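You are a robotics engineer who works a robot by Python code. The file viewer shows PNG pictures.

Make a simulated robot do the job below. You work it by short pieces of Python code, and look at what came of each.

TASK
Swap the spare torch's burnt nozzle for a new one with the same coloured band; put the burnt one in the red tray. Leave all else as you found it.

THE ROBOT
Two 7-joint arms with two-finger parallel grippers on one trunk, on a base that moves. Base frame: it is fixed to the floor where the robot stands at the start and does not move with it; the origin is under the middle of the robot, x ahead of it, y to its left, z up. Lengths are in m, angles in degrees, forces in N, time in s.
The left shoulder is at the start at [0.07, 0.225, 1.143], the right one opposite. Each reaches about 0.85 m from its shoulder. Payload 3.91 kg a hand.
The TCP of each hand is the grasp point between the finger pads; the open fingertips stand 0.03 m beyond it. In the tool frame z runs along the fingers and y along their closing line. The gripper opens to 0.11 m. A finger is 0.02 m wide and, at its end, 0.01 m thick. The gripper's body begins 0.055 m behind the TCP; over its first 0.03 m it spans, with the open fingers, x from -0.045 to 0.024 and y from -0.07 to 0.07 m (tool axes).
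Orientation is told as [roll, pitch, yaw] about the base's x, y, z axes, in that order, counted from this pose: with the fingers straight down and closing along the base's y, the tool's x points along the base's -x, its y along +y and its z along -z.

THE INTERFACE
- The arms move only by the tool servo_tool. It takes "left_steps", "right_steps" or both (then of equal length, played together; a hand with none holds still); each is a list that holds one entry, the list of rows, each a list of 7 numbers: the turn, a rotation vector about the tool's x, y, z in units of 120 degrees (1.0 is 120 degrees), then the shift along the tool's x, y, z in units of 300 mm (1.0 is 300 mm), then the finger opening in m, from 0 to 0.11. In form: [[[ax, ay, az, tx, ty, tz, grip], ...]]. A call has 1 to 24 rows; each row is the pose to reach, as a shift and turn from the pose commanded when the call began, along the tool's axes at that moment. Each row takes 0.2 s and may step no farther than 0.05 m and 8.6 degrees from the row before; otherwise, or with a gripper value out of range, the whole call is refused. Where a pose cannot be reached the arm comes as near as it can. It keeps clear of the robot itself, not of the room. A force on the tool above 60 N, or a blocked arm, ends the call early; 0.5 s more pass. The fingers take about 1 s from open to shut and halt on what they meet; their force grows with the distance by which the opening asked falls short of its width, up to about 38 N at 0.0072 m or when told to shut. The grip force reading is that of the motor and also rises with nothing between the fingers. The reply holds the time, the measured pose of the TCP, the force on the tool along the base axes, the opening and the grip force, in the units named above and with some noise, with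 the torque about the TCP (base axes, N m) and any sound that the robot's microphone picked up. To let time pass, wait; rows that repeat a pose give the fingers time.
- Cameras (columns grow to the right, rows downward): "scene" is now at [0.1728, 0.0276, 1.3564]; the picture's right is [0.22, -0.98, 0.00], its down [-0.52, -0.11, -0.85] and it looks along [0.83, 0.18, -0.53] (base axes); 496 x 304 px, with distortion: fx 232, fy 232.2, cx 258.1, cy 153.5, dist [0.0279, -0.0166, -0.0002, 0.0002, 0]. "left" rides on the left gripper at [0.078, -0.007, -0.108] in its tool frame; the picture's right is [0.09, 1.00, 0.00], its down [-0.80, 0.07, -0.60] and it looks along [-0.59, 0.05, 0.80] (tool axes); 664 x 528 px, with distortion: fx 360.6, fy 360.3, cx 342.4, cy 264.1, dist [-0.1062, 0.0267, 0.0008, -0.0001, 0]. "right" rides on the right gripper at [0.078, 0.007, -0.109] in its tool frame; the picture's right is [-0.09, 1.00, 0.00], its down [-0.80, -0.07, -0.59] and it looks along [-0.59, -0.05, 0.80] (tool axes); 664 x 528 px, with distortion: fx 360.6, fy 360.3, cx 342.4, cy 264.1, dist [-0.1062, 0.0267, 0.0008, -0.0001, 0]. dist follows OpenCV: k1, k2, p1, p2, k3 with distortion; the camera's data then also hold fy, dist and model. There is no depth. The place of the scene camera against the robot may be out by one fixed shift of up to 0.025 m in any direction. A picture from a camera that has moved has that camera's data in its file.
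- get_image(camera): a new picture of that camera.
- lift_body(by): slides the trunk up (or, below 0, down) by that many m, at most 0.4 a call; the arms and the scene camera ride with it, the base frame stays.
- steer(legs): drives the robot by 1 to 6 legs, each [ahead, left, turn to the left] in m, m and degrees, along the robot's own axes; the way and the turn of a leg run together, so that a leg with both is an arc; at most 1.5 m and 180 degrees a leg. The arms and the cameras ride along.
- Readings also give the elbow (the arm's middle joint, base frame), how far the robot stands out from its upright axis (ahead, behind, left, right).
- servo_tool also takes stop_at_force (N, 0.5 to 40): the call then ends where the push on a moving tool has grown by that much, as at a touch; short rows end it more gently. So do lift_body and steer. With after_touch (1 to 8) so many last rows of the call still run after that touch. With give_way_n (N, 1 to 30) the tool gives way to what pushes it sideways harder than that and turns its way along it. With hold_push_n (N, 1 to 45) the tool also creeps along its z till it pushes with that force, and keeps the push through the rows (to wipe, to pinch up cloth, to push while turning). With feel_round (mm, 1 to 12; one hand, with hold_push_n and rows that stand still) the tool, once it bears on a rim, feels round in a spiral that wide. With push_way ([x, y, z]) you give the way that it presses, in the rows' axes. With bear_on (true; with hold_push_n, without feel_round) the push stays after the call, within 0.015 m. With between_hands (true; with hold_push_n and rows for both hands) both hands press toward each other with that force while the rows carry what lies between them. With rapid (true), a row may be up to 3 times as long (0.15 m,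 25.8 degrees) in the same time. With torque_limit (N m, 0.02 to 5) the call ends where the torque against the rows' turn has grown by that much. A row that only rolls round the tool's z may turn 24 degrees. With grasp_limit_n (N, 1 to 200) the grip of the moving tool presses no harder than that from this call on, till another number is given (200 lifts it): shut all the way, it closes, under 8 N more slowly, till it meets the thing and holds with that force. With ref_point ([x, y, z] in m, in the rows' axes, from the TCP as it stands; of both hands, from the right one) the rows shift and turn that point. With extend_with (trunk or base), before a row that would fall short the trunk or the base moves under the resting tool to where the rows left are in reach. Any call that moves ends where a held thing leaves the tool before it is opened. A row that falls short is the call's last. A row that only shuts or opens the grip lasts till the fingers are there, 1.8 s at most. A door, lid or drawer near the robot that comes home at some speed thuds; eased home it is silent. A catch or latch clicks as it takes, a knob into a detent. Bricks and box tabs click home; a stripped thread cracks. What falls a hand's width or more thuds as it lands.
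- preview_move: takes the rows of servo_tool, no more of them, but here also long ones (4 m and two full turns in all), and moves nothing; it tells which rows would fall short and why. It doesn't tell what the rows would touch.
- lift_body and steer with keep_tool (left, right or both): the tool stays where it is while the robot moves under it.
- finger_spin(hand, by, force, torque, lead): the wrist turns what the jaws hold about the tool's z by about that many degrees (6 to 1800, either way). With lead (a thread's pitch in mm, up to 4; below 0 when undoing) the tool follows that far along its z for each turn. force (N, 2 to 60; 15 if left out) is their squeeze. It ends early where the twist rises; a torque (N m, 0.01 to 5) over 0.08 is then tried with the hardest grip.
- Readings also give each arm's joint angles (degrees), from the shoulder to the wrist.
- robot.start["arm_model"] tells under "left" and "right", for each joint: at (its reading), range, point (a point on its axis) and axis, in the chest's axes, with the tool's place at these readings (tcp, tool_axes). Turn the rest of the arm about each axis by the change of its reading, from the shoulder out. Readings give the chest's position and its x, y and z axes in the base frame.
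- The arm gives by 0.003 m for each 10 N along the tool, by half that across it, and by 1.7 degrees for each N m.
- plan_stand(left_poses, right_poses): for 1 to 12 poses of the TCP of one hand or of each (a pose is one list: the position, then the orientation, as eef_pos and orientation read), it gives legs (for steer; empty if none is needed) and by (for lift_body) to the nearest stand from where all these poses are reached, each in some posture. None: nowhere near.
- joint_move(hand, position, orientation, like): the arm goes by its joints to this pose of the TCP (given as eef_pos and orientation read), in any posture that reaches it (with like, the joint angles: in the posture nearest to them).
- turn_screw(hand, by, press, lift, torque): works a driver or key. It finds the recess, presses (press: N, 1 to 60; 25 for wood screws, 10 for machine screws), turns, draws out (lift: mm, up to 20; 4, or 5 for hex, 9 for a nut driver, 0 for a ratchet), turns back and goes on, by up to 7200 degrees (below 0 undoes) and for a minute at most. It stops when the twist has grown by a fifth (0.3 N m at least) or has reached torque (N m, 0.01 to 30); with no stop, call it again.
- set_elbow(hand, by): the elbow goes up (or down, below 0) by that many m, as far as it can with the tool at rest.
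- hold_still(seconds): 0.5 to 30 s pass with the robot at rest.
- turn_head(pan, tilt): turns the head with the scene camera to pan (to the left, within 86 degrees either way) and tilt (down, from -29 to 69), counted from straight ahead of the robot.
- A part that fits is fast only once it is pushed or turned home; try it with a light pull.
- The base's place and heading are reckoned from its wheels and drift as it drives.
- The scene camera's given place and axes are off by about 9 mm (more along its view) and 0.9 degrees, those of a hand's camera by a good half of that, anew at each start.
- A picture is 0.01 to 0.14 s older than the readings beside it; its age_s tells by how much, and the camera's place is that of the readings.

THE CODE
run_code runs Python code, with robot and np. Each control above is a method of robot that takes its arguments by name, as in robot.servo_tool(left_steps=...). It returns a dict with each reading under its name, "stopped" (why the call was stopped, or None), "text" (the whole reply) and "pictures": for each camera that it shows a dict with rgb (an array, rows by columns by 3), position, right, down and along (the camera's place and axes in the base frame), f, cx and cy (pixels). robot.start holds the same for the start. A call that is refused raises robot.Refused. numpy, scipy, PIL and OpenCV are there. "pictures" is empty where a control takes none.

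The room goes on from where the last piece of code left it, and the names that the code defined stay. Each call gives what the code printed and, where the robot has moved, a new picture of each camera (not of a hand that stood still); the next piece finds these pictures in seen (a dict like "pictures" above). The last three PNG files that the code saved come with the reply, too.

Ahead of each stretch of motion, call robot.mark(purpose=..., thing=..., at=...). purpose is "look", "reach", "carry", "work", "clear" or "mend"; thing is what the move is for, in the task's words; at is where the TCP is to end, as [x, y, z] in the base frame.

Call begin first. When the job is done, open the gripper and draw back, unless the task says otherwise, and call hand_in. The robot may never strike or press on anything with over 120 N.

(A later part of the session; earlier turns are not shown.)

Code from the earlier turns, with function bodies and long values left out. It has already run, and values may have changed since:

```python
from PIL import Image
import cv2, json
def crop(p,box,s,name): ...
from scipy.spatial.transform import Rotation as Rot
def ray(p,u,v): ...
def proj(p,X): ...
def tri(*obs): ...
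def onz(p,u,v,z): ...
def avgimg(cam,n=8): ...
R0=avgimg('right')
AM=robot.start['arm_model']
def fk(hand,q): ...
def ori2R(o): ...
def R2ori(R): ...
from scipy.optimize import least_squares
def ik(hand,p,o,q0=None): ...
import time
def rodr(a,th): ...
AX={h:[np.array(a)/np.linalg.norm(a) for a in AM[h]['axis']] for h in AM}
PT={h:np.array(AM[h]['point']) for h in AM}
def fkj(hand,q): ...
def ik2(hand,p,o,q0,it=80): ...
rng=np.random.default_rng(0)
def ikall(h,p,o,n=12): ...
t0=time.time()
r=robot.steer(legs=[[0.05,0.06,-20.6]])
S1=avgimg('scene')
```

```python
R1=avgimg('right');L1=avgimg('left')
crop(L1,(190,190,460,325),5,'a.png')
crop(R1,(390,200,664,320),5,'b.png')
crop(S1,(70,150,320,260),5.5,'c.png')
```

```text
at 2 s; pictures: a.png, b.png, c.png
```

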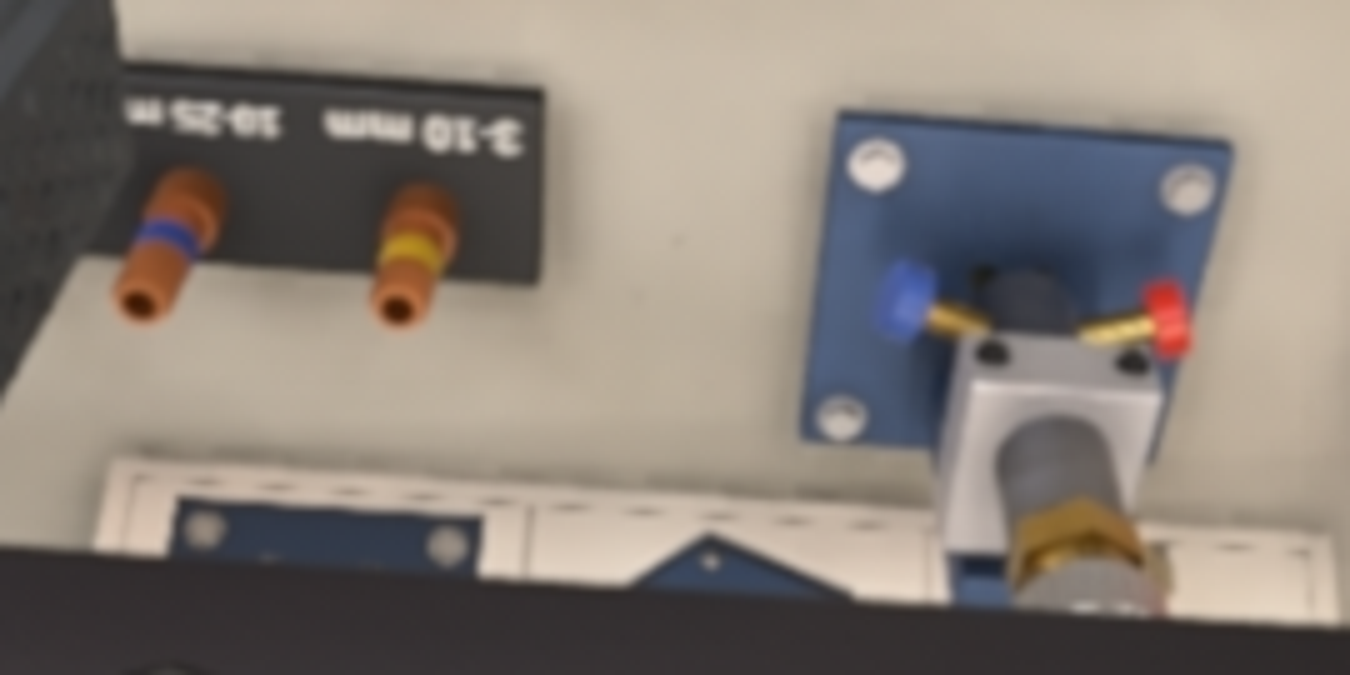

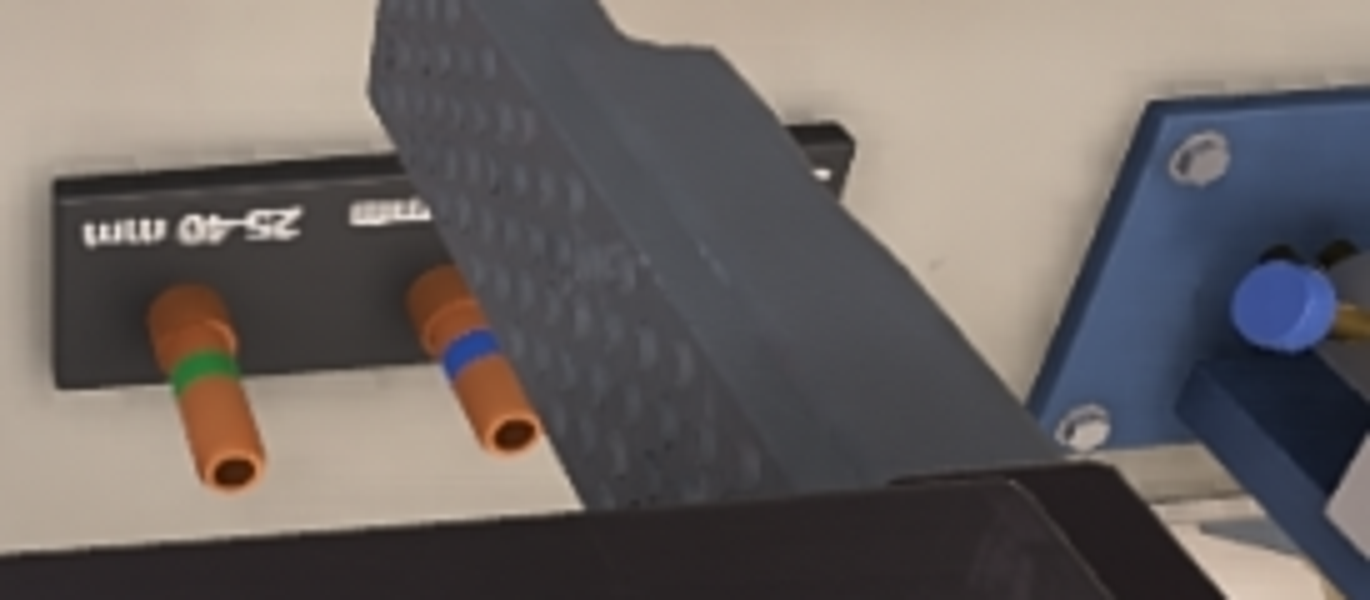

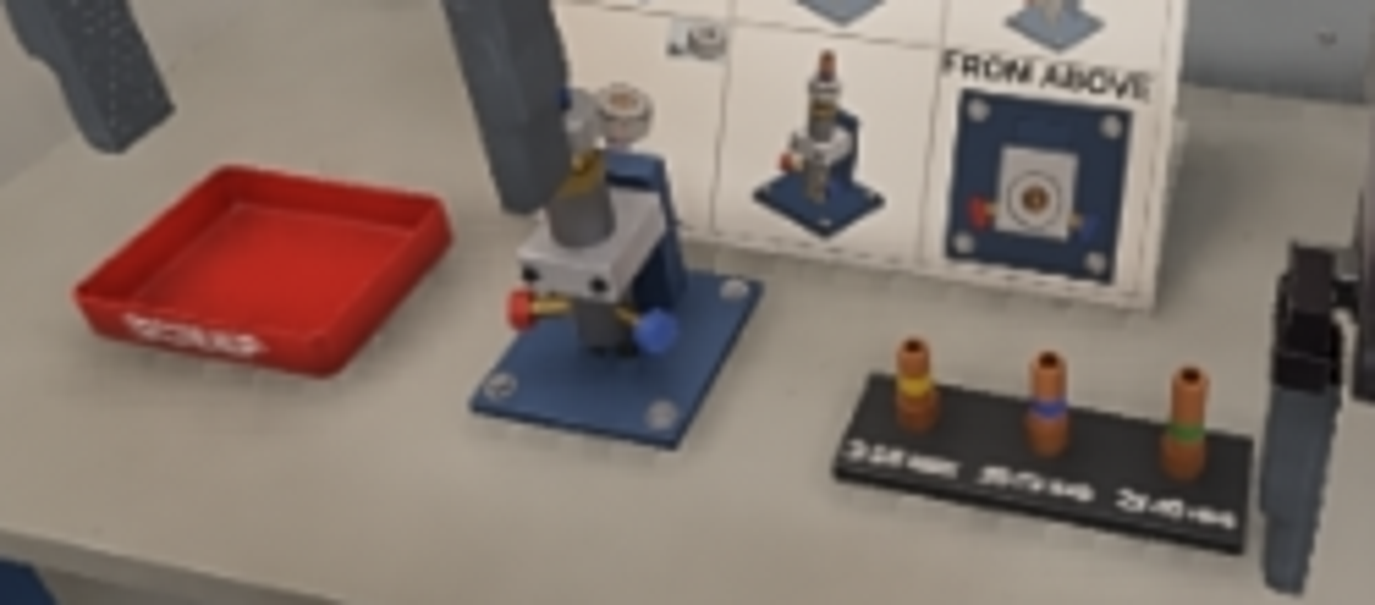

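```python
l1=lambda u,v:(L1,190+u/5-0.5,190+v/5-0.5)
r1=lambda u,v:(R1,390+u/5-0.5,200+v/5-0.5)
s1=lambda u,v:(S1,70+u/5.5-0.5,150+v/5.5-0.5)
print('blue tip',tri(l1(139,304),r1(514,432)),tri(l1(139,304),r1(514,432),s1(1048,360)))
print('boltR',tri(l1(877,168),r1(1203,160)),tri(l1(877,168),r1(1203,160),s1(661,413)))
print('boltB',tri(l1(842,420),r1(1087,430)))
print('rackL',tri(l1(543,88),r1(838,123)))
print('mark',tri(l1(678,240),r1(936,263)))
print('knob',tri(l1(895,300),r1(1280,306)))
print('clamp top corner',tri(l1(975,385),s1(610,277)),tri(l1(1160,392),s1(520,252)))
print('tray',tri((L1,589,243),s1(76,294)), tri((L1,474,296),s1(440,198)))
```

```text
blue tip (array([ 0.6573, -0.0455,  0.87  ]), [0.0039, 0.0039]) (array([ 0.6596, -0.0476,  0.8774]), [0.0033, 0.0109, 0.0138])
boltR (array([0.7013, 0.1544, 0.8152]), [0.0045, 0.0045]) (array([0.7016, 0.1498, 0.8251]), [0.0035, 0.0116, 0.0139])
boltB (array([0.7887, 0.1217, 0.8156]), [0.0044, 0.0044])
rackL (array([0.656 , 0.0657, 0.8029]), [0.0044, 0.0044])
mark (array([0.7173, 0.0881, 0.8017]), [0.0045, 0.0045])
knob (array([0.7239, 0.1523, 0.8516]), [0.0042, 0.0042])
clamp top corner (array([0.7344, 0.1647, 0.9005]), [0.007, 0.007]) (array([0.7405, 0.2087, 0.9151]), [0.0097, 0.0097])
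tray (array([0.7701, 0.4326, 0.8959]), [0.0071, 0.0071]) (array([0.8543, 0.2842, 0.8665]), [0.0082, 0.0082])
at 2 s; pictures: none, as the robot has not moved
```

```python
robot.mark(purpose='reach',thing="spare torch",at=[0.67,0.28,1.15])
r=robot.steer(legs=[[0.112,0.478,0]])
print(r['stopped'],r['robot x, y, heading'])
if not r['stopped']:
    Sa=avgimg('scene',4);Ra=avgimg('right',4)
    r=robot.lift_body(by=0.06)
print(r['text'])
Image.fromarray(Ra['rgb']).save('a.png')
```

```text
None [0.3389, 0.4563, -20.9]
time_s: 6.5
left_eef_pos: [0.7965, 0.5763, 1.2282]
left_orientation: [-0.1, 0.1, -20.8]
left_wrist_force: [0.8, -0.2, 0.0]
left_wrist_torque: [-0.01, 0.0, 0.03]
left_width: 0.1101
left_gripper_force: 0.1
left_joint angles: [-3.3, 146.2, 30.6, 109.3, -83.7, 59.3, 131.1]
left_elbow: [0.571, 0.7798, 1.4559]
right_eef_pos: [0.6736, 0.282, 1.1523]
right_orientation: [-0.1, 0.1, -20.7]
right_wrist_force: [-0.4, 0.6, 0.4]
right_wrist_torque: [0.05, -0.01, 0.0]
right_width: 0.1101
right_gripper_force: 0.1
right_joint angles: [159.0, 16.9, -123.2, 115.3, -51.9, 55.1, -172.2]
right_elbow: [0.4079, 0.1139, 1.4736]
trunk travel left (down, up): [-0.698, 0.242]
robot x, y, heading: [0.3389, 0.4565, -20.8]
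stands out: [0.439, 0.265, 0.464, 0.365]
chest position: [0.3434, 0.4553, 1.2027]
chest axes: [[0.9352, -0.3542, -0.0032], [0.3542, 0.9352, -0.001], [0.0034, -0.0002, 1.0]]
head pan, tilt: [12.5, 31.7]
at 6 s; pictures: scene, right, left, a.png
```

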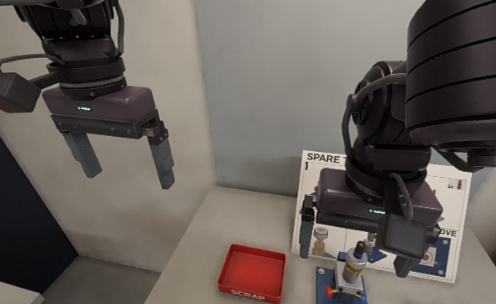

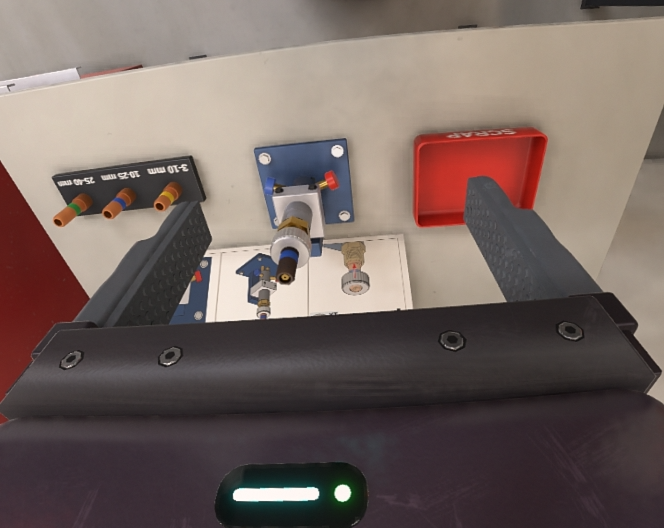

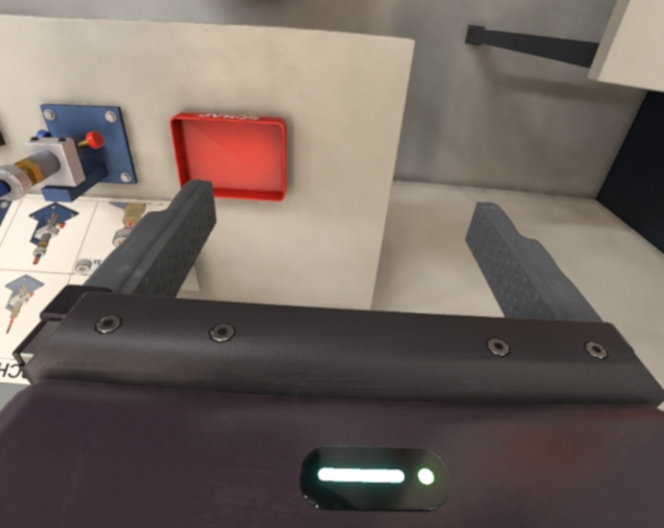

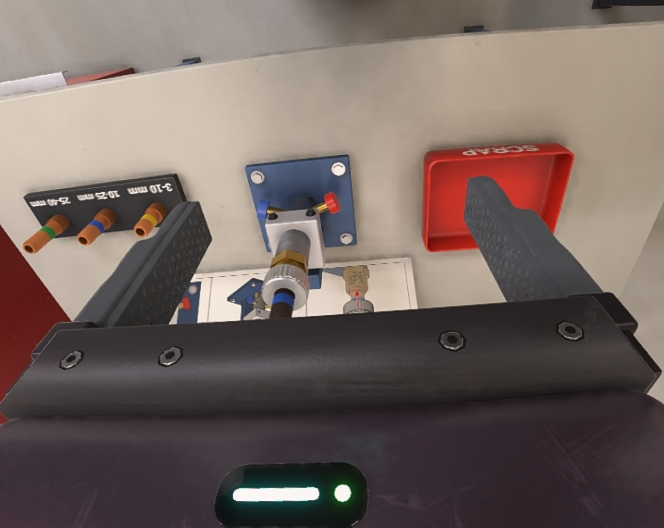

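```python
S2=avgimg('scene');R2=avgimg('right');L2=avgimg('left')
crop(R2,(250,180,380,300),8,'a.png')
crop(L2,(0,95,170,285),6,'b.png')
crop(S2,(300,215,390,304),10,'c.png')
```

```text
at 6 s; pictures: a.png, b.png, c.png
```

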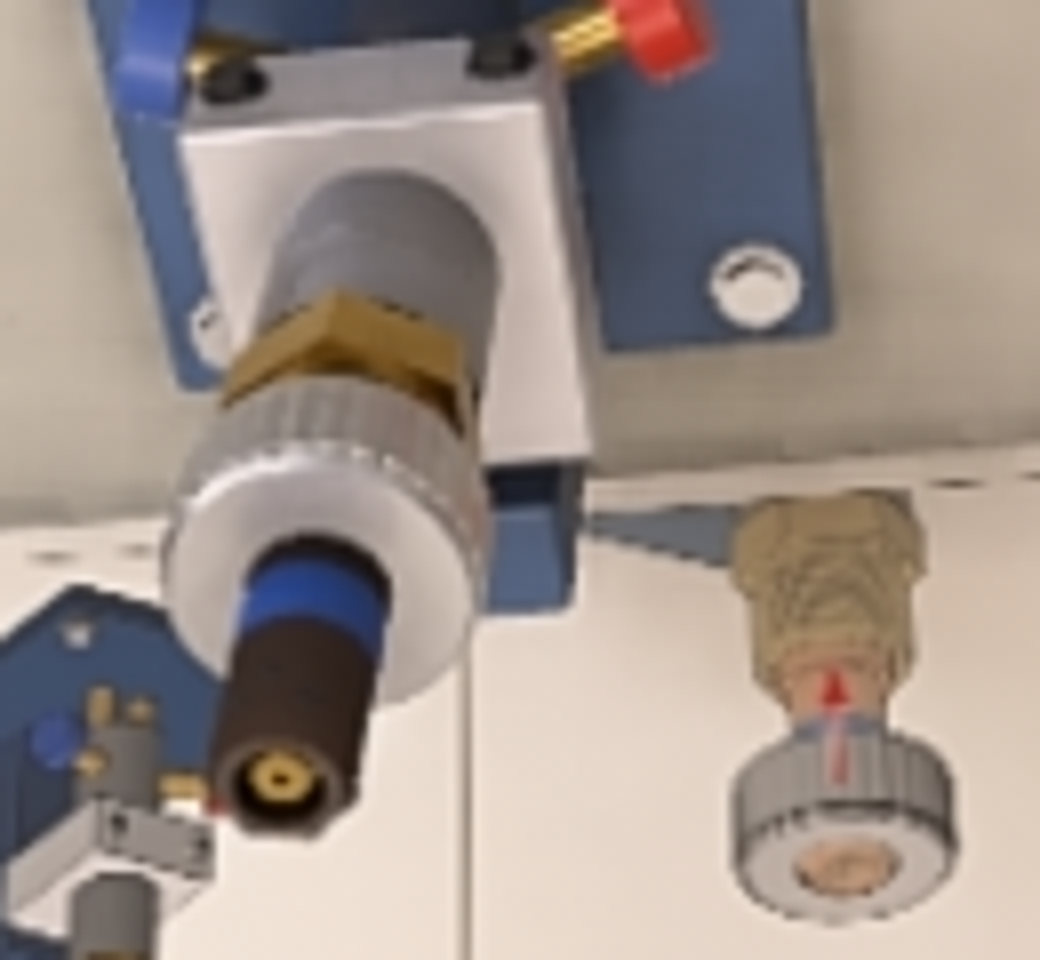

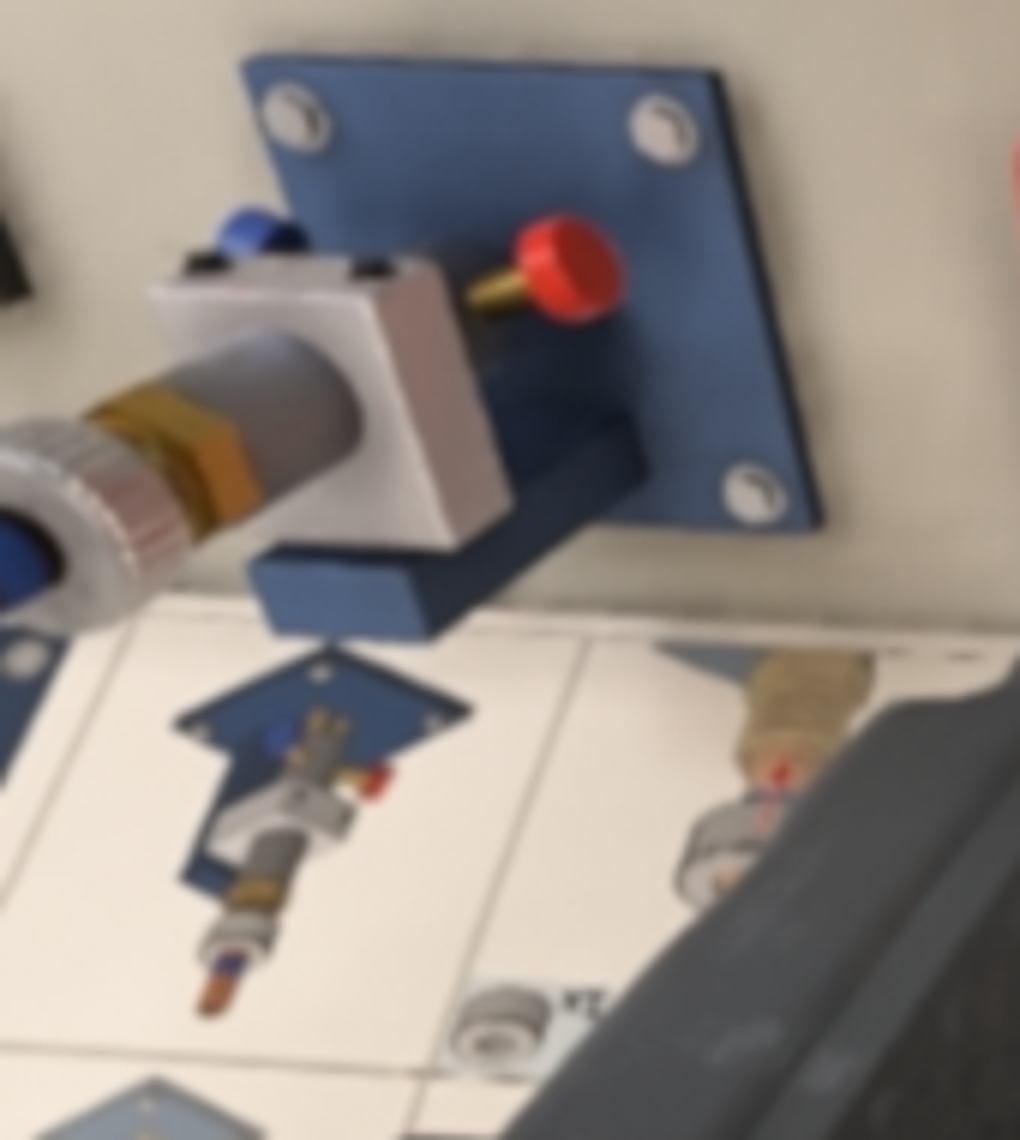

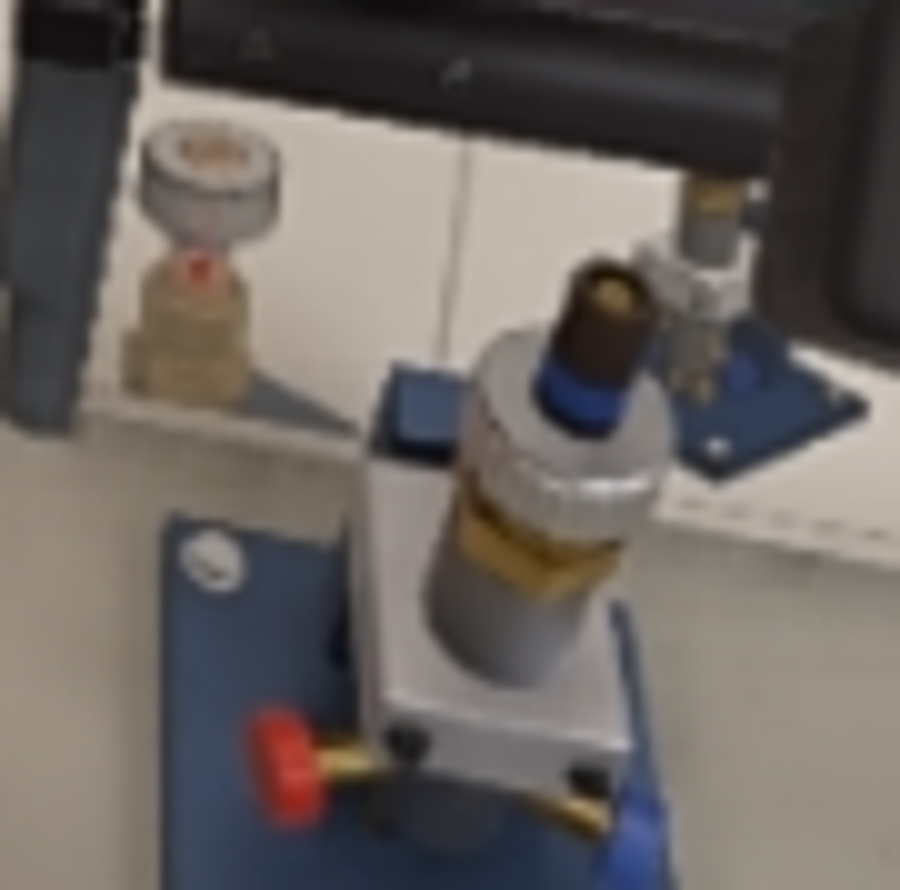

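```python
r2=lambda u,v:(R2,250+u/8-0.5,180+v/8-0.5)
l2=lambda u,v:(L2,u/6-0.5,95+v/6-0.5)
s2=lambda u,v:(S2,300+u/10-0.5,215+v/10-0.5)
print('clamp fl',tri(r2(540,102),l2(372,303)),tri(r2(540,102),s2(383,692)))
print('clamp fr',tri(r2(183,143),l2(152,292)),tri(r2(183,143),s2(628,745)))
print('clamp bl',tri(r2(587,455),l2(450,548)))
print('bolt bl',tri(r2(757,290),l2(750,495)),tri(r2(757,290),s2(213,558)))
print('nut top',tri(r2(318,585),l2(12,550)),tri(r2(318,585),s2(575,408)),tri(r2(318,585),(Ra,285,294)))
print('tip',tri(r2(280,778),s2(612,293)))
for z in (0.97,0.98,0.99,1.0,1.01,1.02):
    print(z,'tip',onz(*r2(280,785),z),'nut',onz(*r2(318,585),z),np.linalg.norm(onz(*r2(160,585),z)-onz(*r2(480,585),z)))
print('clamp center',onz(*r2(392,268),0.905))
print('tray', [tri((R2,a,b),(L2,c,d)) for a,b,c,d in ((415,139,171,119),(547,133,286,123))])
```

```text
clamp fl (array([0.7486, 0.2154, 0.8979]), [0.0041, 0.0041]) (array([0.6955, 0.2598, 1.038 ]), [0.0061, 0.0061])
clamp fr (array([0.7312, 0.1682, 0.8983]), [0.0034, 0.0034]) (array([0.6721, 0.2411, 1.0672]), [0.0029, 0.0029])
clamp bl (array([0.8018, 0.1947, 0.8985]), [0.004, 0.004])
bolt bl (array([0.83  , 0.2095, 0.8146]), [0.0047, 0.0047]) (array([0.7639, 0.2489, 0.9558]), [0.0087, 0.0087])
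nut top (array([0.7598, 0.1847, 0.9809]), [0.0038, 0.0038]) (array([0.6642, 0.2731, 1.1598]), [0.0055, 0.0055]) (array([0.7544, 0.1897, 0.9846]), [0.0008, 0.0008])
tip (array([0.6371, 0.2975, 1.2195]), [0.0066, 0.0066])
0.97 tip [0.7869 0.1615 0.97  ] nut [0.7619 0.1822 0.97  ] 0.03967089613305954
0.98 tip [0.7806 0.1668 0.98  ] nut [0.7565 0.1869 0.98  ] 0.038329362113137255
0.99 tip [0.7744 0.1722 0.99  ] nut [0.7511 0.1915 0.99  ] 0.036987835838286104
1.0 tip [0.7681 0.1775 1.    ] nut [0.7457 0.1961 1.    ] 0.035556293395122035
1.01 tip [0.7619 0.1829 1.01  ] nut [0.7403 0.2008 1.01  ] 0.03421476289556893
1.02 tip [0.7556 0.1882 1.02  ] nut [0.7349 0.2054 1.02  ] 0.03287324139782994
clamp center [0.7551 0.189  0.905 ]
tray [(array([0.7696, 0.3354, 0.8242]), [0.008, 0.008]), (array([0.825 , 0.4882, 0.8286]), [0.0048, 0.0048])]
at 6 s; pictures: none, as the robot has not moved
```

```python
from scipy.spatial.transform import Slerp
def meas(n=6):
    rs=[robot.get_image(camera='right') for i in range(n)]
    return rs
rs=meas(2);print([k for k in rs[0].keys()])
CMD={'p':np.array(r['right_eef_pos'],float),'R':ori2R(r['right_orientation']),'g':0.11}
def mkrows(poses):
    rows=[]
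    for p,R,g in poses:
        rv=Rot.from_matrix(CMD['R'].T@R).as_rotvec(degrees=True)/120
        t=CMD['R'].T@(np.array(p)-CMD['p'])/0.3
        rows.append([float(x) for x in (*rv,*t,g)])
    return rows
def ease(n,a=0.25):
    t=np.linspace(0,1,1001);v=np.clip(np.minimum(t,1-t)/a,0.0,1);s=np.cumsum(v);s/=s[-1]
    return np.interp(np.arange(1,n+1)/n,t,s)
def path(pts,o=None,g=None,step=0.035,astep=8.0,nmin=2,smooth=0):
    P=np.vstack([CMD['p']]+[np.array(p,float) for p in pts])
    for k in range(smooth):
        Q=[P[0]]
        for i in range(len(P)-1):
            if i>0:Q.append(.75*P[i]+.25*P[i+1])
            if i<len(P)-2:Q.append(.25*P[i]+.75*P[i+1])
        P=np.array(Q+[P[-1]])
    d=np.r_[0,np.cumsum(np.linalg.norm(np.diff(P,axis=0),axis=1)+1e-9)]
    R1_=CMD['R'] if o is None else ori2R(o);g1=CMD['g'] if g is None else g
    rv=Rot.from_matrix(CMD['R'].T@R1_).as_rotvec()
    n=int(max(nmin,np.ceil(1.34*d[-1]/step),np.ceil(1.34*np.degrees(np.linalg.norm(rv))/astep)));n=min(n,24)
    return [(np.array([np.interp(s*d[-1],d,P[:,k]) for k in range(3)]),CMD['R']@Rot.from_rotvec(rv*s).as_matrix(),CMD['g']+(g1-CMD['g'])*s) for s in ease(n)]
def show(r):
    print('t',r['time_s'],'stopped',r['stopped'],'| pos',r['right_eef_pos'],r['right_orientation'],'F',r['right_wrist_force'],'T',r['right_wrist_torque'],'w',r['right_width'],r['right_gripper_force'],'q',r['right_joint angles'],'chest z',r['chest position'][2])
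def run(poses,**kw):
    global last
    r=robot.servo_tool(right_steps=[mkrows(poses)],**kw);last=r
    CMD['p'],CMD['R'],CMD['g']=np.array(poses[-1][0],float),poses[-1][1],poses[-1][2]
    if r['stopped']:
        CMD['p']=np.array(r['right_eef_pos'],float);CMD['R']=ori2R(r['right_orientation']);print(r['text'])
    show(r);return r
def prev(poses):
    print(robot.preview_move(right_steps=[mkrows(poses)])['text'][:700])
ps=path([[0.757,0.187,1.07]],[0,0,-111],0.066)
print(len(ps));prev(ps)
```

```text
['stopped', 'text', 'taken', 'pictures']
16
every row is in reach
at 6 s; pictures: scene
```

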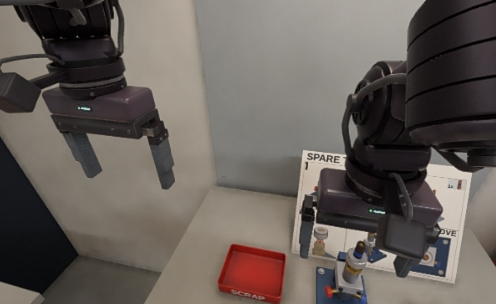

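```python
robot.mark(purpose='reach',thing="spare torch's nozzle nut",at=[0.757,0.187,0.99])
r=run(ps)
R3=avgimg('right');S3=avgimg('scene');L3=avgimg('left')
print({k:R3[k] for k in ('position','right','down','along')})
crop(R3,(260,60,440,240),6,'a.png')
```

```text
t 10.6 stopped None | pos [0.7543, 0.1883, 1.0723] [-0.2, -0.1, -110.9] F [-0.2, 0.3, -0.2] T [-0.01, -0.02, -0.03] w 0.066 0.1 q [136.9, 20.3, -127.4, 100.4, -64.5, 39.4, -105.5] chest z 1.2033
{'position': array([0.7892, 0.259 , 1.1815]), 'right': array([ 0.8992, -0.4376, -0.0037]), 'down': array([-0.3493, -0.723 ,  0.596 ]), 'along': array([-0.2634, -0.5347, -0.803 ])}
at 11 s; pictures: scene, right, a.png
```

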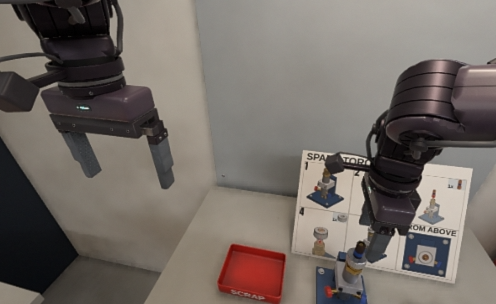

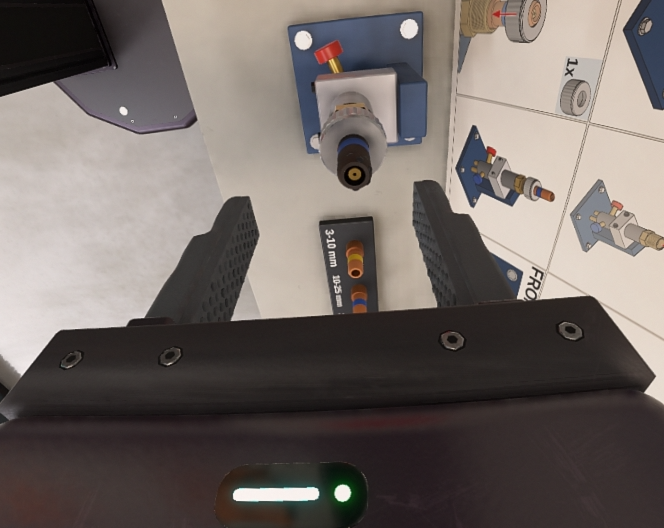

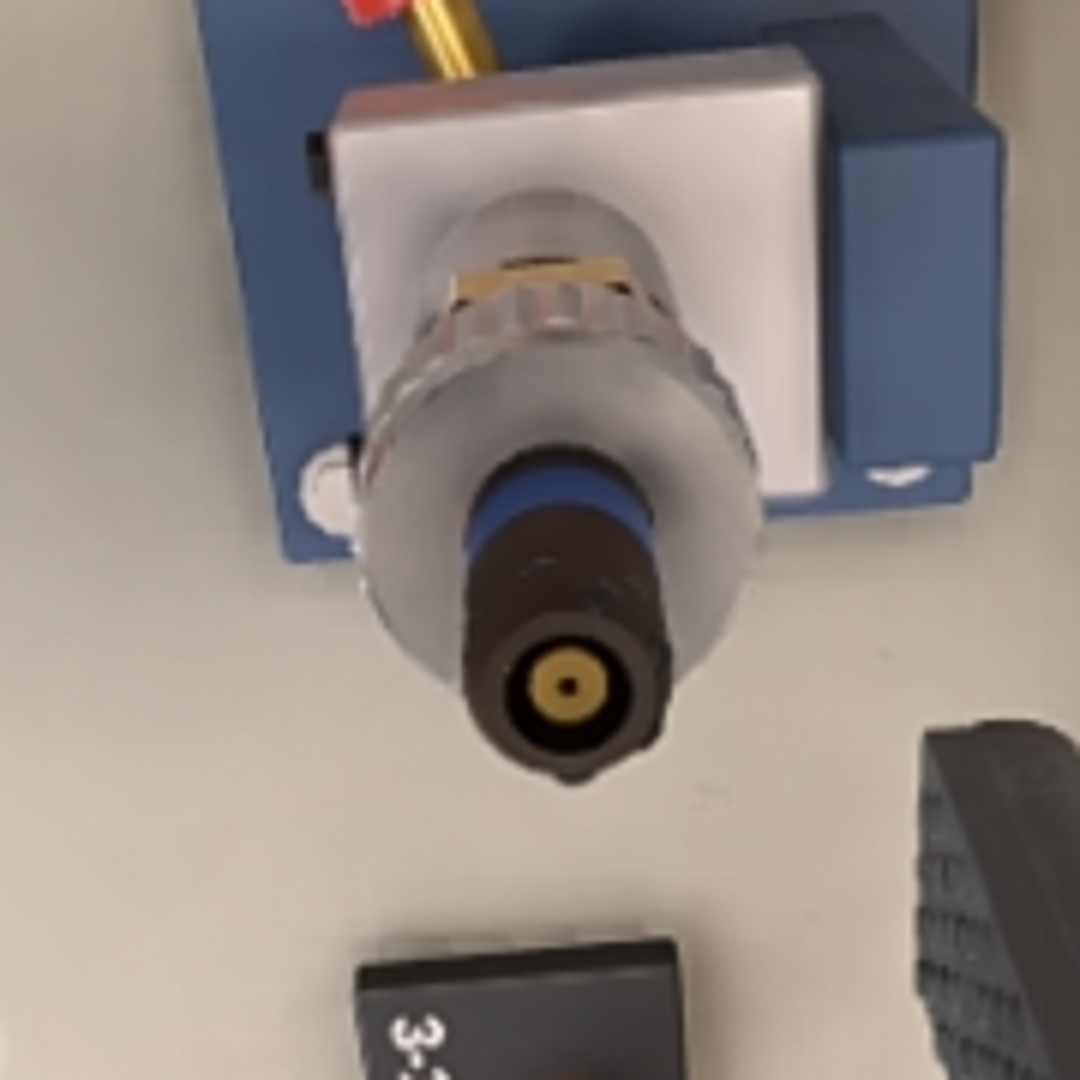

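```python
from PIL import ImageDraw
def tiles(items,name,h=12,s=10,cols=5):
    W=(2*h+1)*s;n=len(items);im=Image.new('RGB',(W*cols,W*((n+cols-1)//cols)))
    for i,(lab,p,u,v) in enumerate(items):
        M=np.array([[s,0,W/2-0.5-s*u],[0,s,W/2-0.5-s*v]],float)
        t=Image.fromarray(cv2.warpAffine(p['rgb'],M,(W,W),flags=cv2.INTER_CUBIC));d=ImageDraw.Draw(t);c=W//2
        for a,b in ((-14,-4),(4,14)):
            d.line([(c+a,c),(c+b,c)],fill=(0,255,0));d.line([(c,c+a),(c,c+b)],fill=(0,255,0))
        d.text((3,3),f'{lab} {u:.1f},{v:.1f}',fill=(255,0,255));d.rectangle([0,0,W-1,W-1],outline=(0,0,0))
        im.paste(t,((i%cols)*W,(i//cols)*W))
    im.save(name)
r3=lambda u,v:(R3,260+u/6-0.5,60+v/6-0.5)
OBS={
'tip':[r2(280,778),r3(568,685)],
'cfl':[r2(540,102),r3(332,130),(Ra,315,216)],
'cbl':[r2(587,455),r3(815,85),(Ra,323,266)],
'bfl':[(R2,337,151.5),(R3,304,40),(Ra,338,169)],
'bbl':[r2(757,290),(R3,408.5,29),(Ra,347,239)],
'ytip':[(R2,159,206),(R3,355.5,273),(Ra,140,233)],
'btip':[(R2,108,215),(R3,360,312),(Ra,83,241)],
'pfl':[(R2,345.5,138.5),(R3,289,26),(Ra,349,155)],
}
tiles([(k,*o) for k,v in OBS.items() for o in v],'a.png',h=10,cols=6)
FO=[(R3,413.5,181.5),(R3,412,214),(R3,248,196.5),(R3,259,230),(R1,467,178),(R1,464,218),(R2,198,201),(R2,211,240)]
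tiles([('f',*o) for o in FO],'b.png',h=14,cols=4)
```

```text
at 11 s; pictures: a.png, b.png
```

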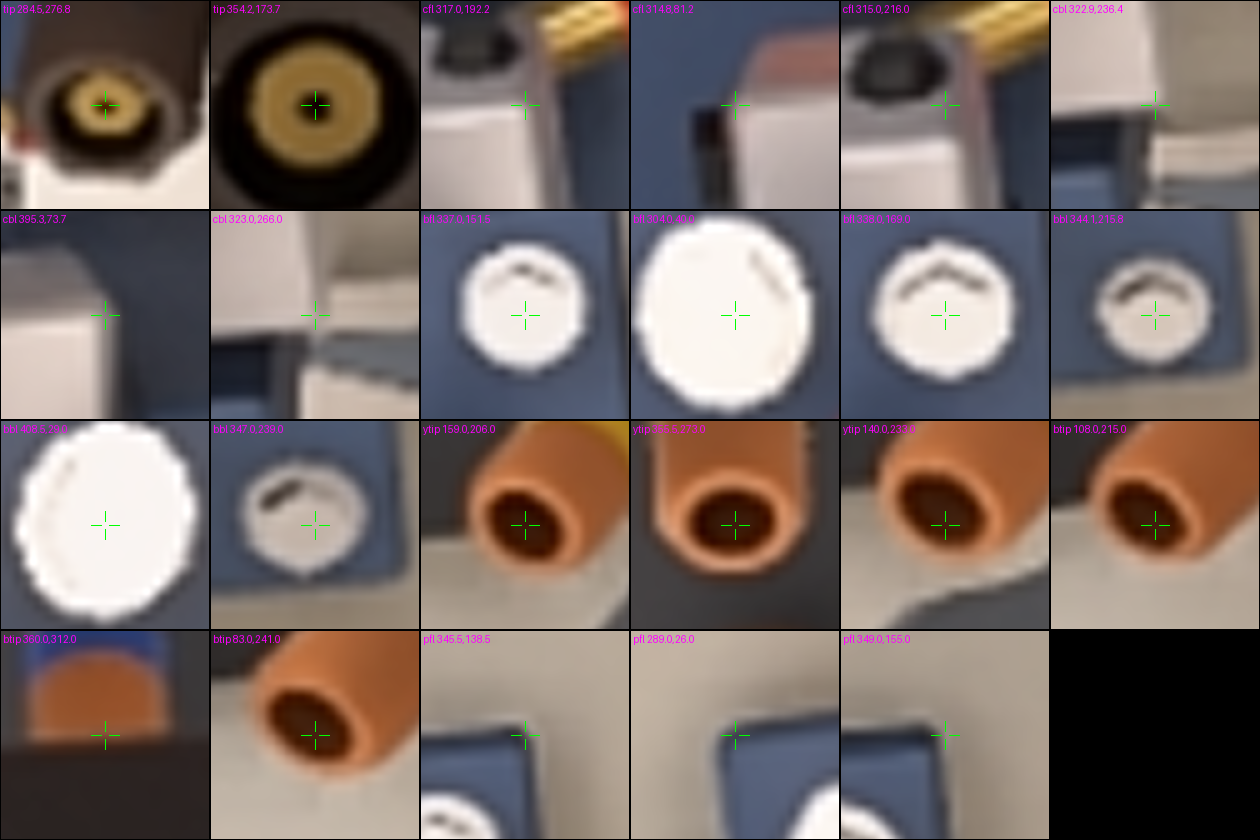

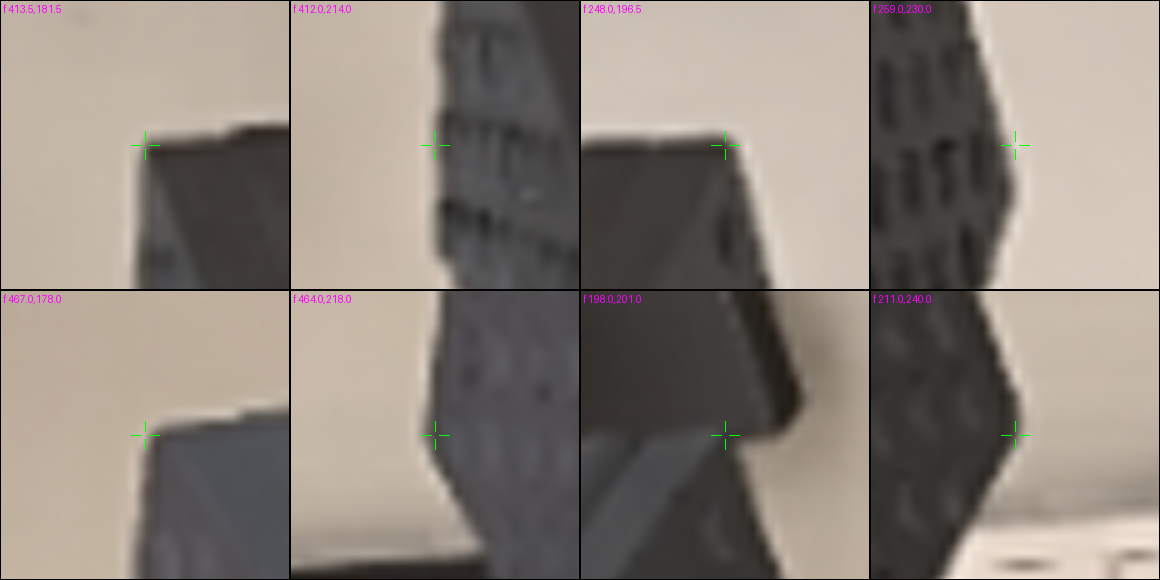

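```python
print(np.array([x['pictures']['right']['position'] for x in meas(4)]))
C0=np.array([0.078,0.007,-0.109])
Rc0=np.array([[-0.0884,0.9961,0.0],[-0.8014,-0.0711,-0.5939],[-0.5915,-0.0525,0.8045]]).T
U,_,Vt=np.linalg.svd(Rc0);Rc0=U@Vt
def toolpose(p):
    Rw=np.stack([p['right'],p['down'],p['along']],1);U,_,Vt=np.linalg.svd(Rw);Rt=U@Vt@Rc0.T
    return np.array(p['position'])-Rt@C0,Rt
for p in (R0,R1,Ra,R2,R3):
    a,b=toolpose(p);print(a.round(4),R2ori(b).round(2))
def corr(p,e):
    t,Rt=toolpose(p);Rw=Rt@Rot.from_rotvec(e[3:6]).as_matrix()@Rc0
    q=dict(p);q['position']=t+Rt@(C0+e[:3]);q['right'],q['down'],q['along']=Rw.T;return q
def toolcam(e):
    q=dict(R3);q['position']=C0+e[:3];q['right'],q['down'],q['along']=(Rot.from_rotvec(e[3:6]).as_matrix()@Rc0).T;return q
OBS={
'tip':[(R2,284.5,276.9),(R3,354.2,173.8)],
'cfl':[(R2,317,192.2),(R3,314.6,81.0),(Ra,316,219.5)],
'cbl':[(R2,322.9,236.6),(R3,395.3,73.7),(Ra,322.7,267.3)],
'bfl':[(R2,336.8,150.6),(R3,302.8,39.7),(Ra,337.8,168.4)],
'bbl':[(R2,343.9,215.3),(R3,408.5,28.5),(Ra,345.7,238.2)],
'ytip':[(R2,159,206),(R3,355.2,272.6),(Ra,139.6,231.4)],
'btip':[(R2,107.2,214.2),(Ra,82.5,239.9)],
}
FO=[(413,181,1,1,.066),(412,225,-1,1,.066),(249,195.5,1,-1,.066),(259,234.5,-1,-1,.066),(467.3,177.5,1,1,.11),(463,218.5,-1,1,.11),(198.8,200.5,1,-1,.11),(211.8,238.5,-1,-1,.11)]
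tc=toolcam(np.zeros(6))
for u,v,sx,sy,w in FO:
    o,d=ray(tc,u,v);print((o+d*(0.03-o[2])/d[2]).round(4),w)
def BA(OBS,usef=True):
    keys=list(OBS);X0=np.array([tri(*OBS[k])[0] for k in keys])
    pics=list({id(o[0]):o[0] for v in OBS.values() for o in v}.values())
    def f(x):
        e=x[:6];fx=x[6:10];X=x[10:10+3*len(keys)].reshape(-1,3);pe=x[10+3*len(keys):].reshape(-1,6);res=[e[:3]/0.003,e[3:]/np.radians(0.35),(fx-[0.01,0.01,0,0.03])/[0.001,0.001,0.0007,0.001],[(fx[0]-fx[1])/0.0006],(pe/([0.0003]*3+[0.0008]*3)).ravel()]
        cs={id(p):corr(p,e+pe[i]) for i,p in enumerate(pics)}
        for k,Xk in zip(keys,X):
            for p,u,v in OBS[k]: res.append((proj(cs[id(p)],Xk)[0]-[u,v])/0.4)
        if usef:
            tc=toolcam(e)
            for u,v,sx,sy,w in FO: res.append((proj(tc,np.array([fx[0] if sx>0 else -fx[1],sy*(w/2+fx[2]),fx[3]]))[0]-[u,v])/0.8)
        return np.concatenate(res)
    s=least_squares(f,np.r_[np.zeros(6),0.01,0.01,0,0.03,X0.ravel(),np.zeros(6*len(pics))],x_scale=0.001)
    sd=np.sqrt(np.diag(np.linalg.inv(s.jac.T@s.jac)))
    print('cost',s.cost,'n',len(s.fun),'e mm',(s.x[:3]*1e3).round(1),'deg',np.degrees(s.x[3:6]).round(2),'f',s.x[6:10].round(4))
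    for i,k in enumerate(keys): print('  ',k,s.x[10+3*i:13+3*i].round(4),(sd[10+3*i:13+3*i]*1e3).round(1))
    return s.x[:6]
BA(OBS,False);E=BA(OBS)
```

```text
[[0.7892 0.259  1.1815]
 [0.7892 0.259  1.1815]
 [0.7892 0.259  1.1815]
 [0.7892 0.259  1.1815]]
[ 0.3743 -0.0432  1.093 ] [-0.02 -0.   -0.  ]
[ 0.3946 -0.1226  1.093 ] [ -0.13   0.15 -20.55]
[0.6725 0.2815 1.0951] [ -0.02   0.03 -20.61]
[0.6741 0.2835 1.1532] [ -0.14   0.07 -20.8 ]
[0.7544 0.1885 1.0727] [  -0.22   -0.13 -110.87]
[0.0158 0.0307 0.03  ] 0.066
[-0.0053  0.0308  0.03  ] 0.066
[ 0.0154 -0.0383  0.03  ] 0.066
[-0.0042 -0.0383  0.03  ] 0.066
[0.0156 0.0533 0.03  ] 0.11
[-0.0038  0.0535  0.03  ] 0.11
[ 0.0153 -0.0608  0.03  ] 0.11
[-0.0042 -0.0608  0.03  ] 0.11
cost 4.76344760298748 n 67 e mm [-5.7  2.7 -0. ] deg [-0.17 -0.38 -0.19] f [ 0.01  0.01 -0.    0.03]
   tip [0.765  0.1888 1.019 ] [1.3 0.8 4. ]
   cfl [0.752  0.2203 0.9042] [1.1 0.7 4.7]
   cbl [0.8055 0.2    0.9042] [1.7 0.9 4.9]
   bfl [0.7469 0.2455 0.8149] [1.  0.9 5.7]
   bbl [0.8352 0.2134 0.8154] [2.1 1.1 6. ]
   ytip [0.6948 0.024  0.8686] [1.2 2.2 5.1]
   btip [ 0.6705 -0.0379  0.8778] [1.9 6.7 7.7]
cost 11.08214786286027 n 83 e mm [-6.2  3.1  3.2] deg [-0.13 -0.38 -0.01] f [0.0098 0.0097 0.0008 0.0296]
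   tip [0.765  0.1884 1.0161] [0.4 0.5 1.4]
   cfl [0.7521 0.22   0.9013] [0.5 0.5 2.1]
   cbl [0.8055 0.1995 0.9014] [0.8 0.6 2.4]
   bfl [0.747  0.2451 0.8123] [0.6 0.6 3.1]
   bbl [0.835  0.2128 0.8127] [1.3 0.7 3.8]
   ytip [0.6944 0.0241 0.8658] [0.7 1.4 2.8]
   btip [ 0.6699 -0.038   0.8748] [1.4 6.7 6.9]
at 11 s; pictures: none, as the robot has not moved
```

```python
def circ(c,r,n=72):
    a=np.linspace(0,2*np.pi,n);return np.stack([c[0]+r*np.cos(a),c[1]+r*np.sin(a),np.full(n,c[2])],1)
def overlay(p,curves,box,s,name):
    u0,v0,u1,v1=box;M=np.array([[s,0,-s*u0],[0,s,-s*v0]],float)
    im=Image.fromarray(cv2.warpAffine(p['rgb'],M,(int((u1-u0)*s),int((v1-v0)*s)),flags=cv2.INTER_CUBIC));d=ImageDraw.Draw(im)
    for c in curves:
        for u,v in proj(p,c): x,y=(u-u0)*s,(v-v0)*s;d.ellipse([x-1,y-1,x+1,y+1],fill=(0,255,0))
    im.save(name)
def zaxis(p,u,v,ax,r=0):
    o,d=ray(p,u,v);oc=o[:2]-ax;a=d[:2]@d[:2];b=oc@d[:2];t=-b/a
    if r: t-=np.sign(r)*np.sqrt(max(0,b*b-a*(oc@oc-r*r)))/a
    return (o+t*d).round(4)
AXY=np.array([0.765,0.1884])
c2,c3,ca=corr(R2,E),corr(R3,E),corr(Ra,E)
print(zaxis(c2,*r2(318,585)[1:],AXY),zaxis(c3,*r3(560,535)[1:],AXY))
print('nut bottom',zaxis(c2,*r2(335,377)[1:],AXY,0.019),zaxis(c3,*r3(555,282)[1:],AXY,0.019),zaxis(ca,288,264.5,AXY,0.019))
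cv=[circ([*AXY,0.981],0.019),circ([*AXY,0.963],0.019),circ([*AXY,1.016],0.008)]
overlay(c3,cv,(300,80,410,200),8,'a.png');overlay(ca,cv,(245,220,330,325),9,'b.png')
```

```text
[0.7647 0.1881 0.979 ] [0.7652 0.1883 0.9804]
nut bottom [0.7485 0.1978 0.9626] [0.7732 0.2056 0.9633] [0.7497 0.1996 0.964 ]
at 11 s; pictures: a.png, b.png
```

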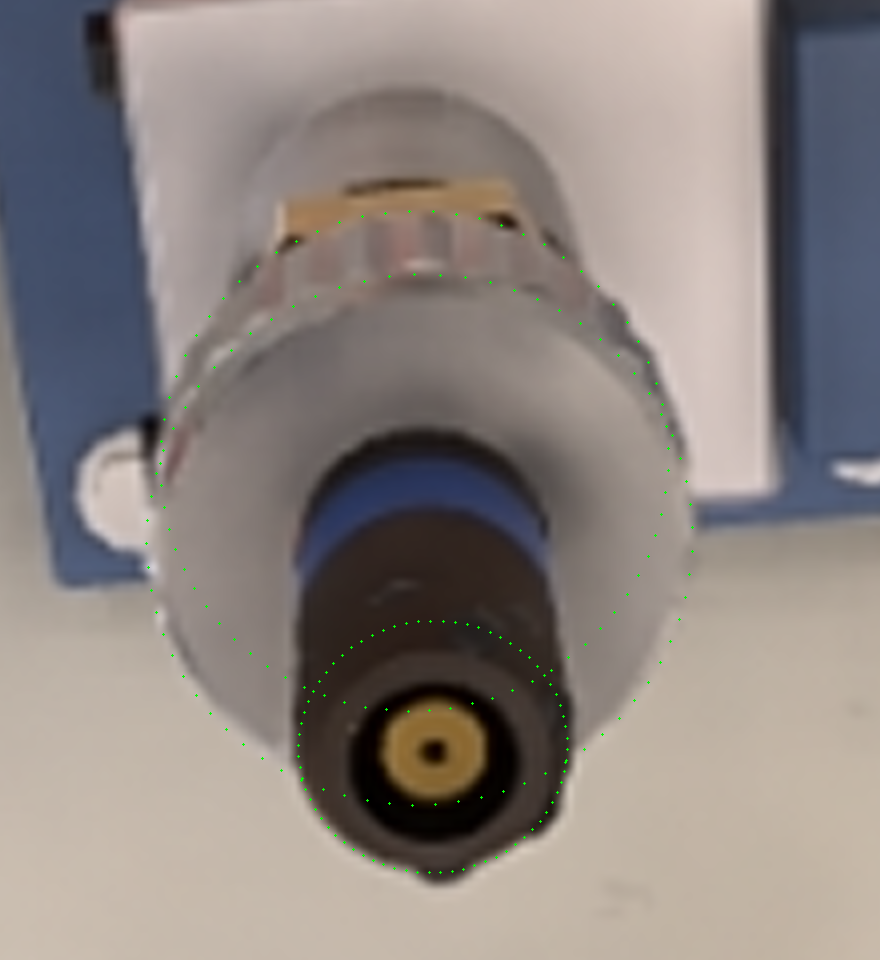

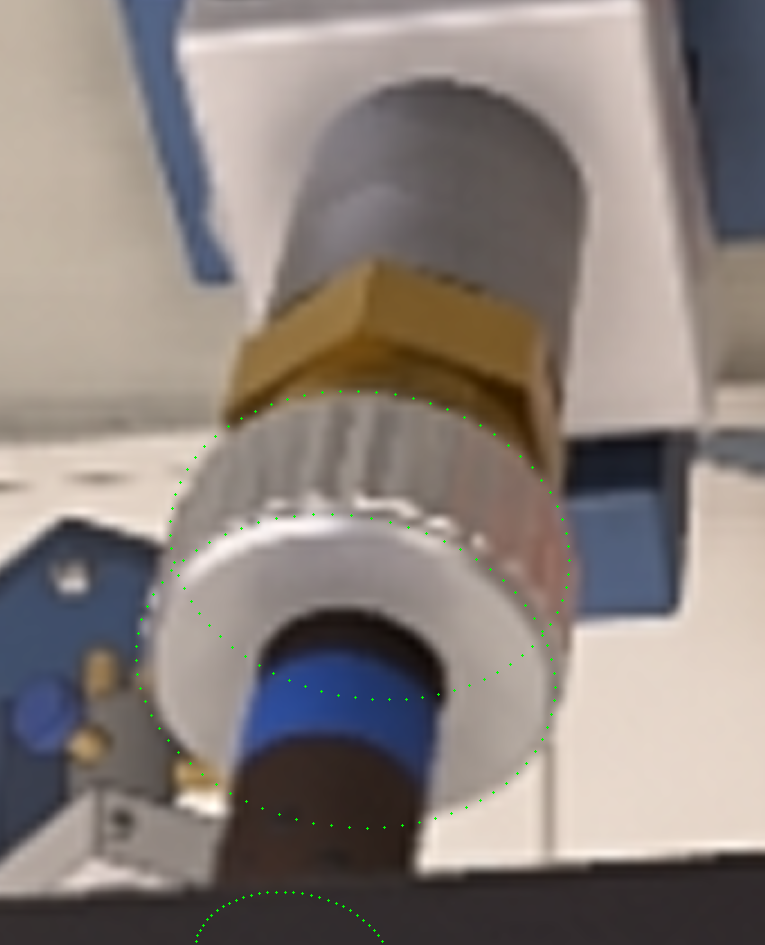

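```python
CMD['p']=toolpose(R3)[0].copy()
robot.mark(purpose='reach',thing="spare torch's nozzle nut",at=[0.765,0.1884,0.995])
r=run(path([[0.765,0.1884,1.035],[0.765,0.1884,0.995]],g=0.05,step=0.018,smooth=2))
R4=avgimg('right');t,Rt=toolpose(R4);print(t,R2ori(Rt))
c4=corr(R4,E)
cv=[circ([*AXY,0.980],0.019),circ([*AXY,0.963],0.019),circ([*AXY,1.016],0.008)]
overlay(c4,cv,(240,130,440,350),5,'a.png')
```

```text
t 12.3 stopped None | pos [0.7655, 0.1866, 0.9952] [-0.2, -0.1, -111.3] F [-1.5, 0.3, -0.1] T [0.02, 0.01, -0.03] w 0.0512 0.0 q [127.0, 19.1, -129.2, 99.4, -59.6, 30.2, -103.1] chest z 1.2037
[0.7661488  0.18713569 0.99501452] [  -0.20871796   -0.13808461 -111.24335175]
at 12 s; pictures: scene, right, a.png
```

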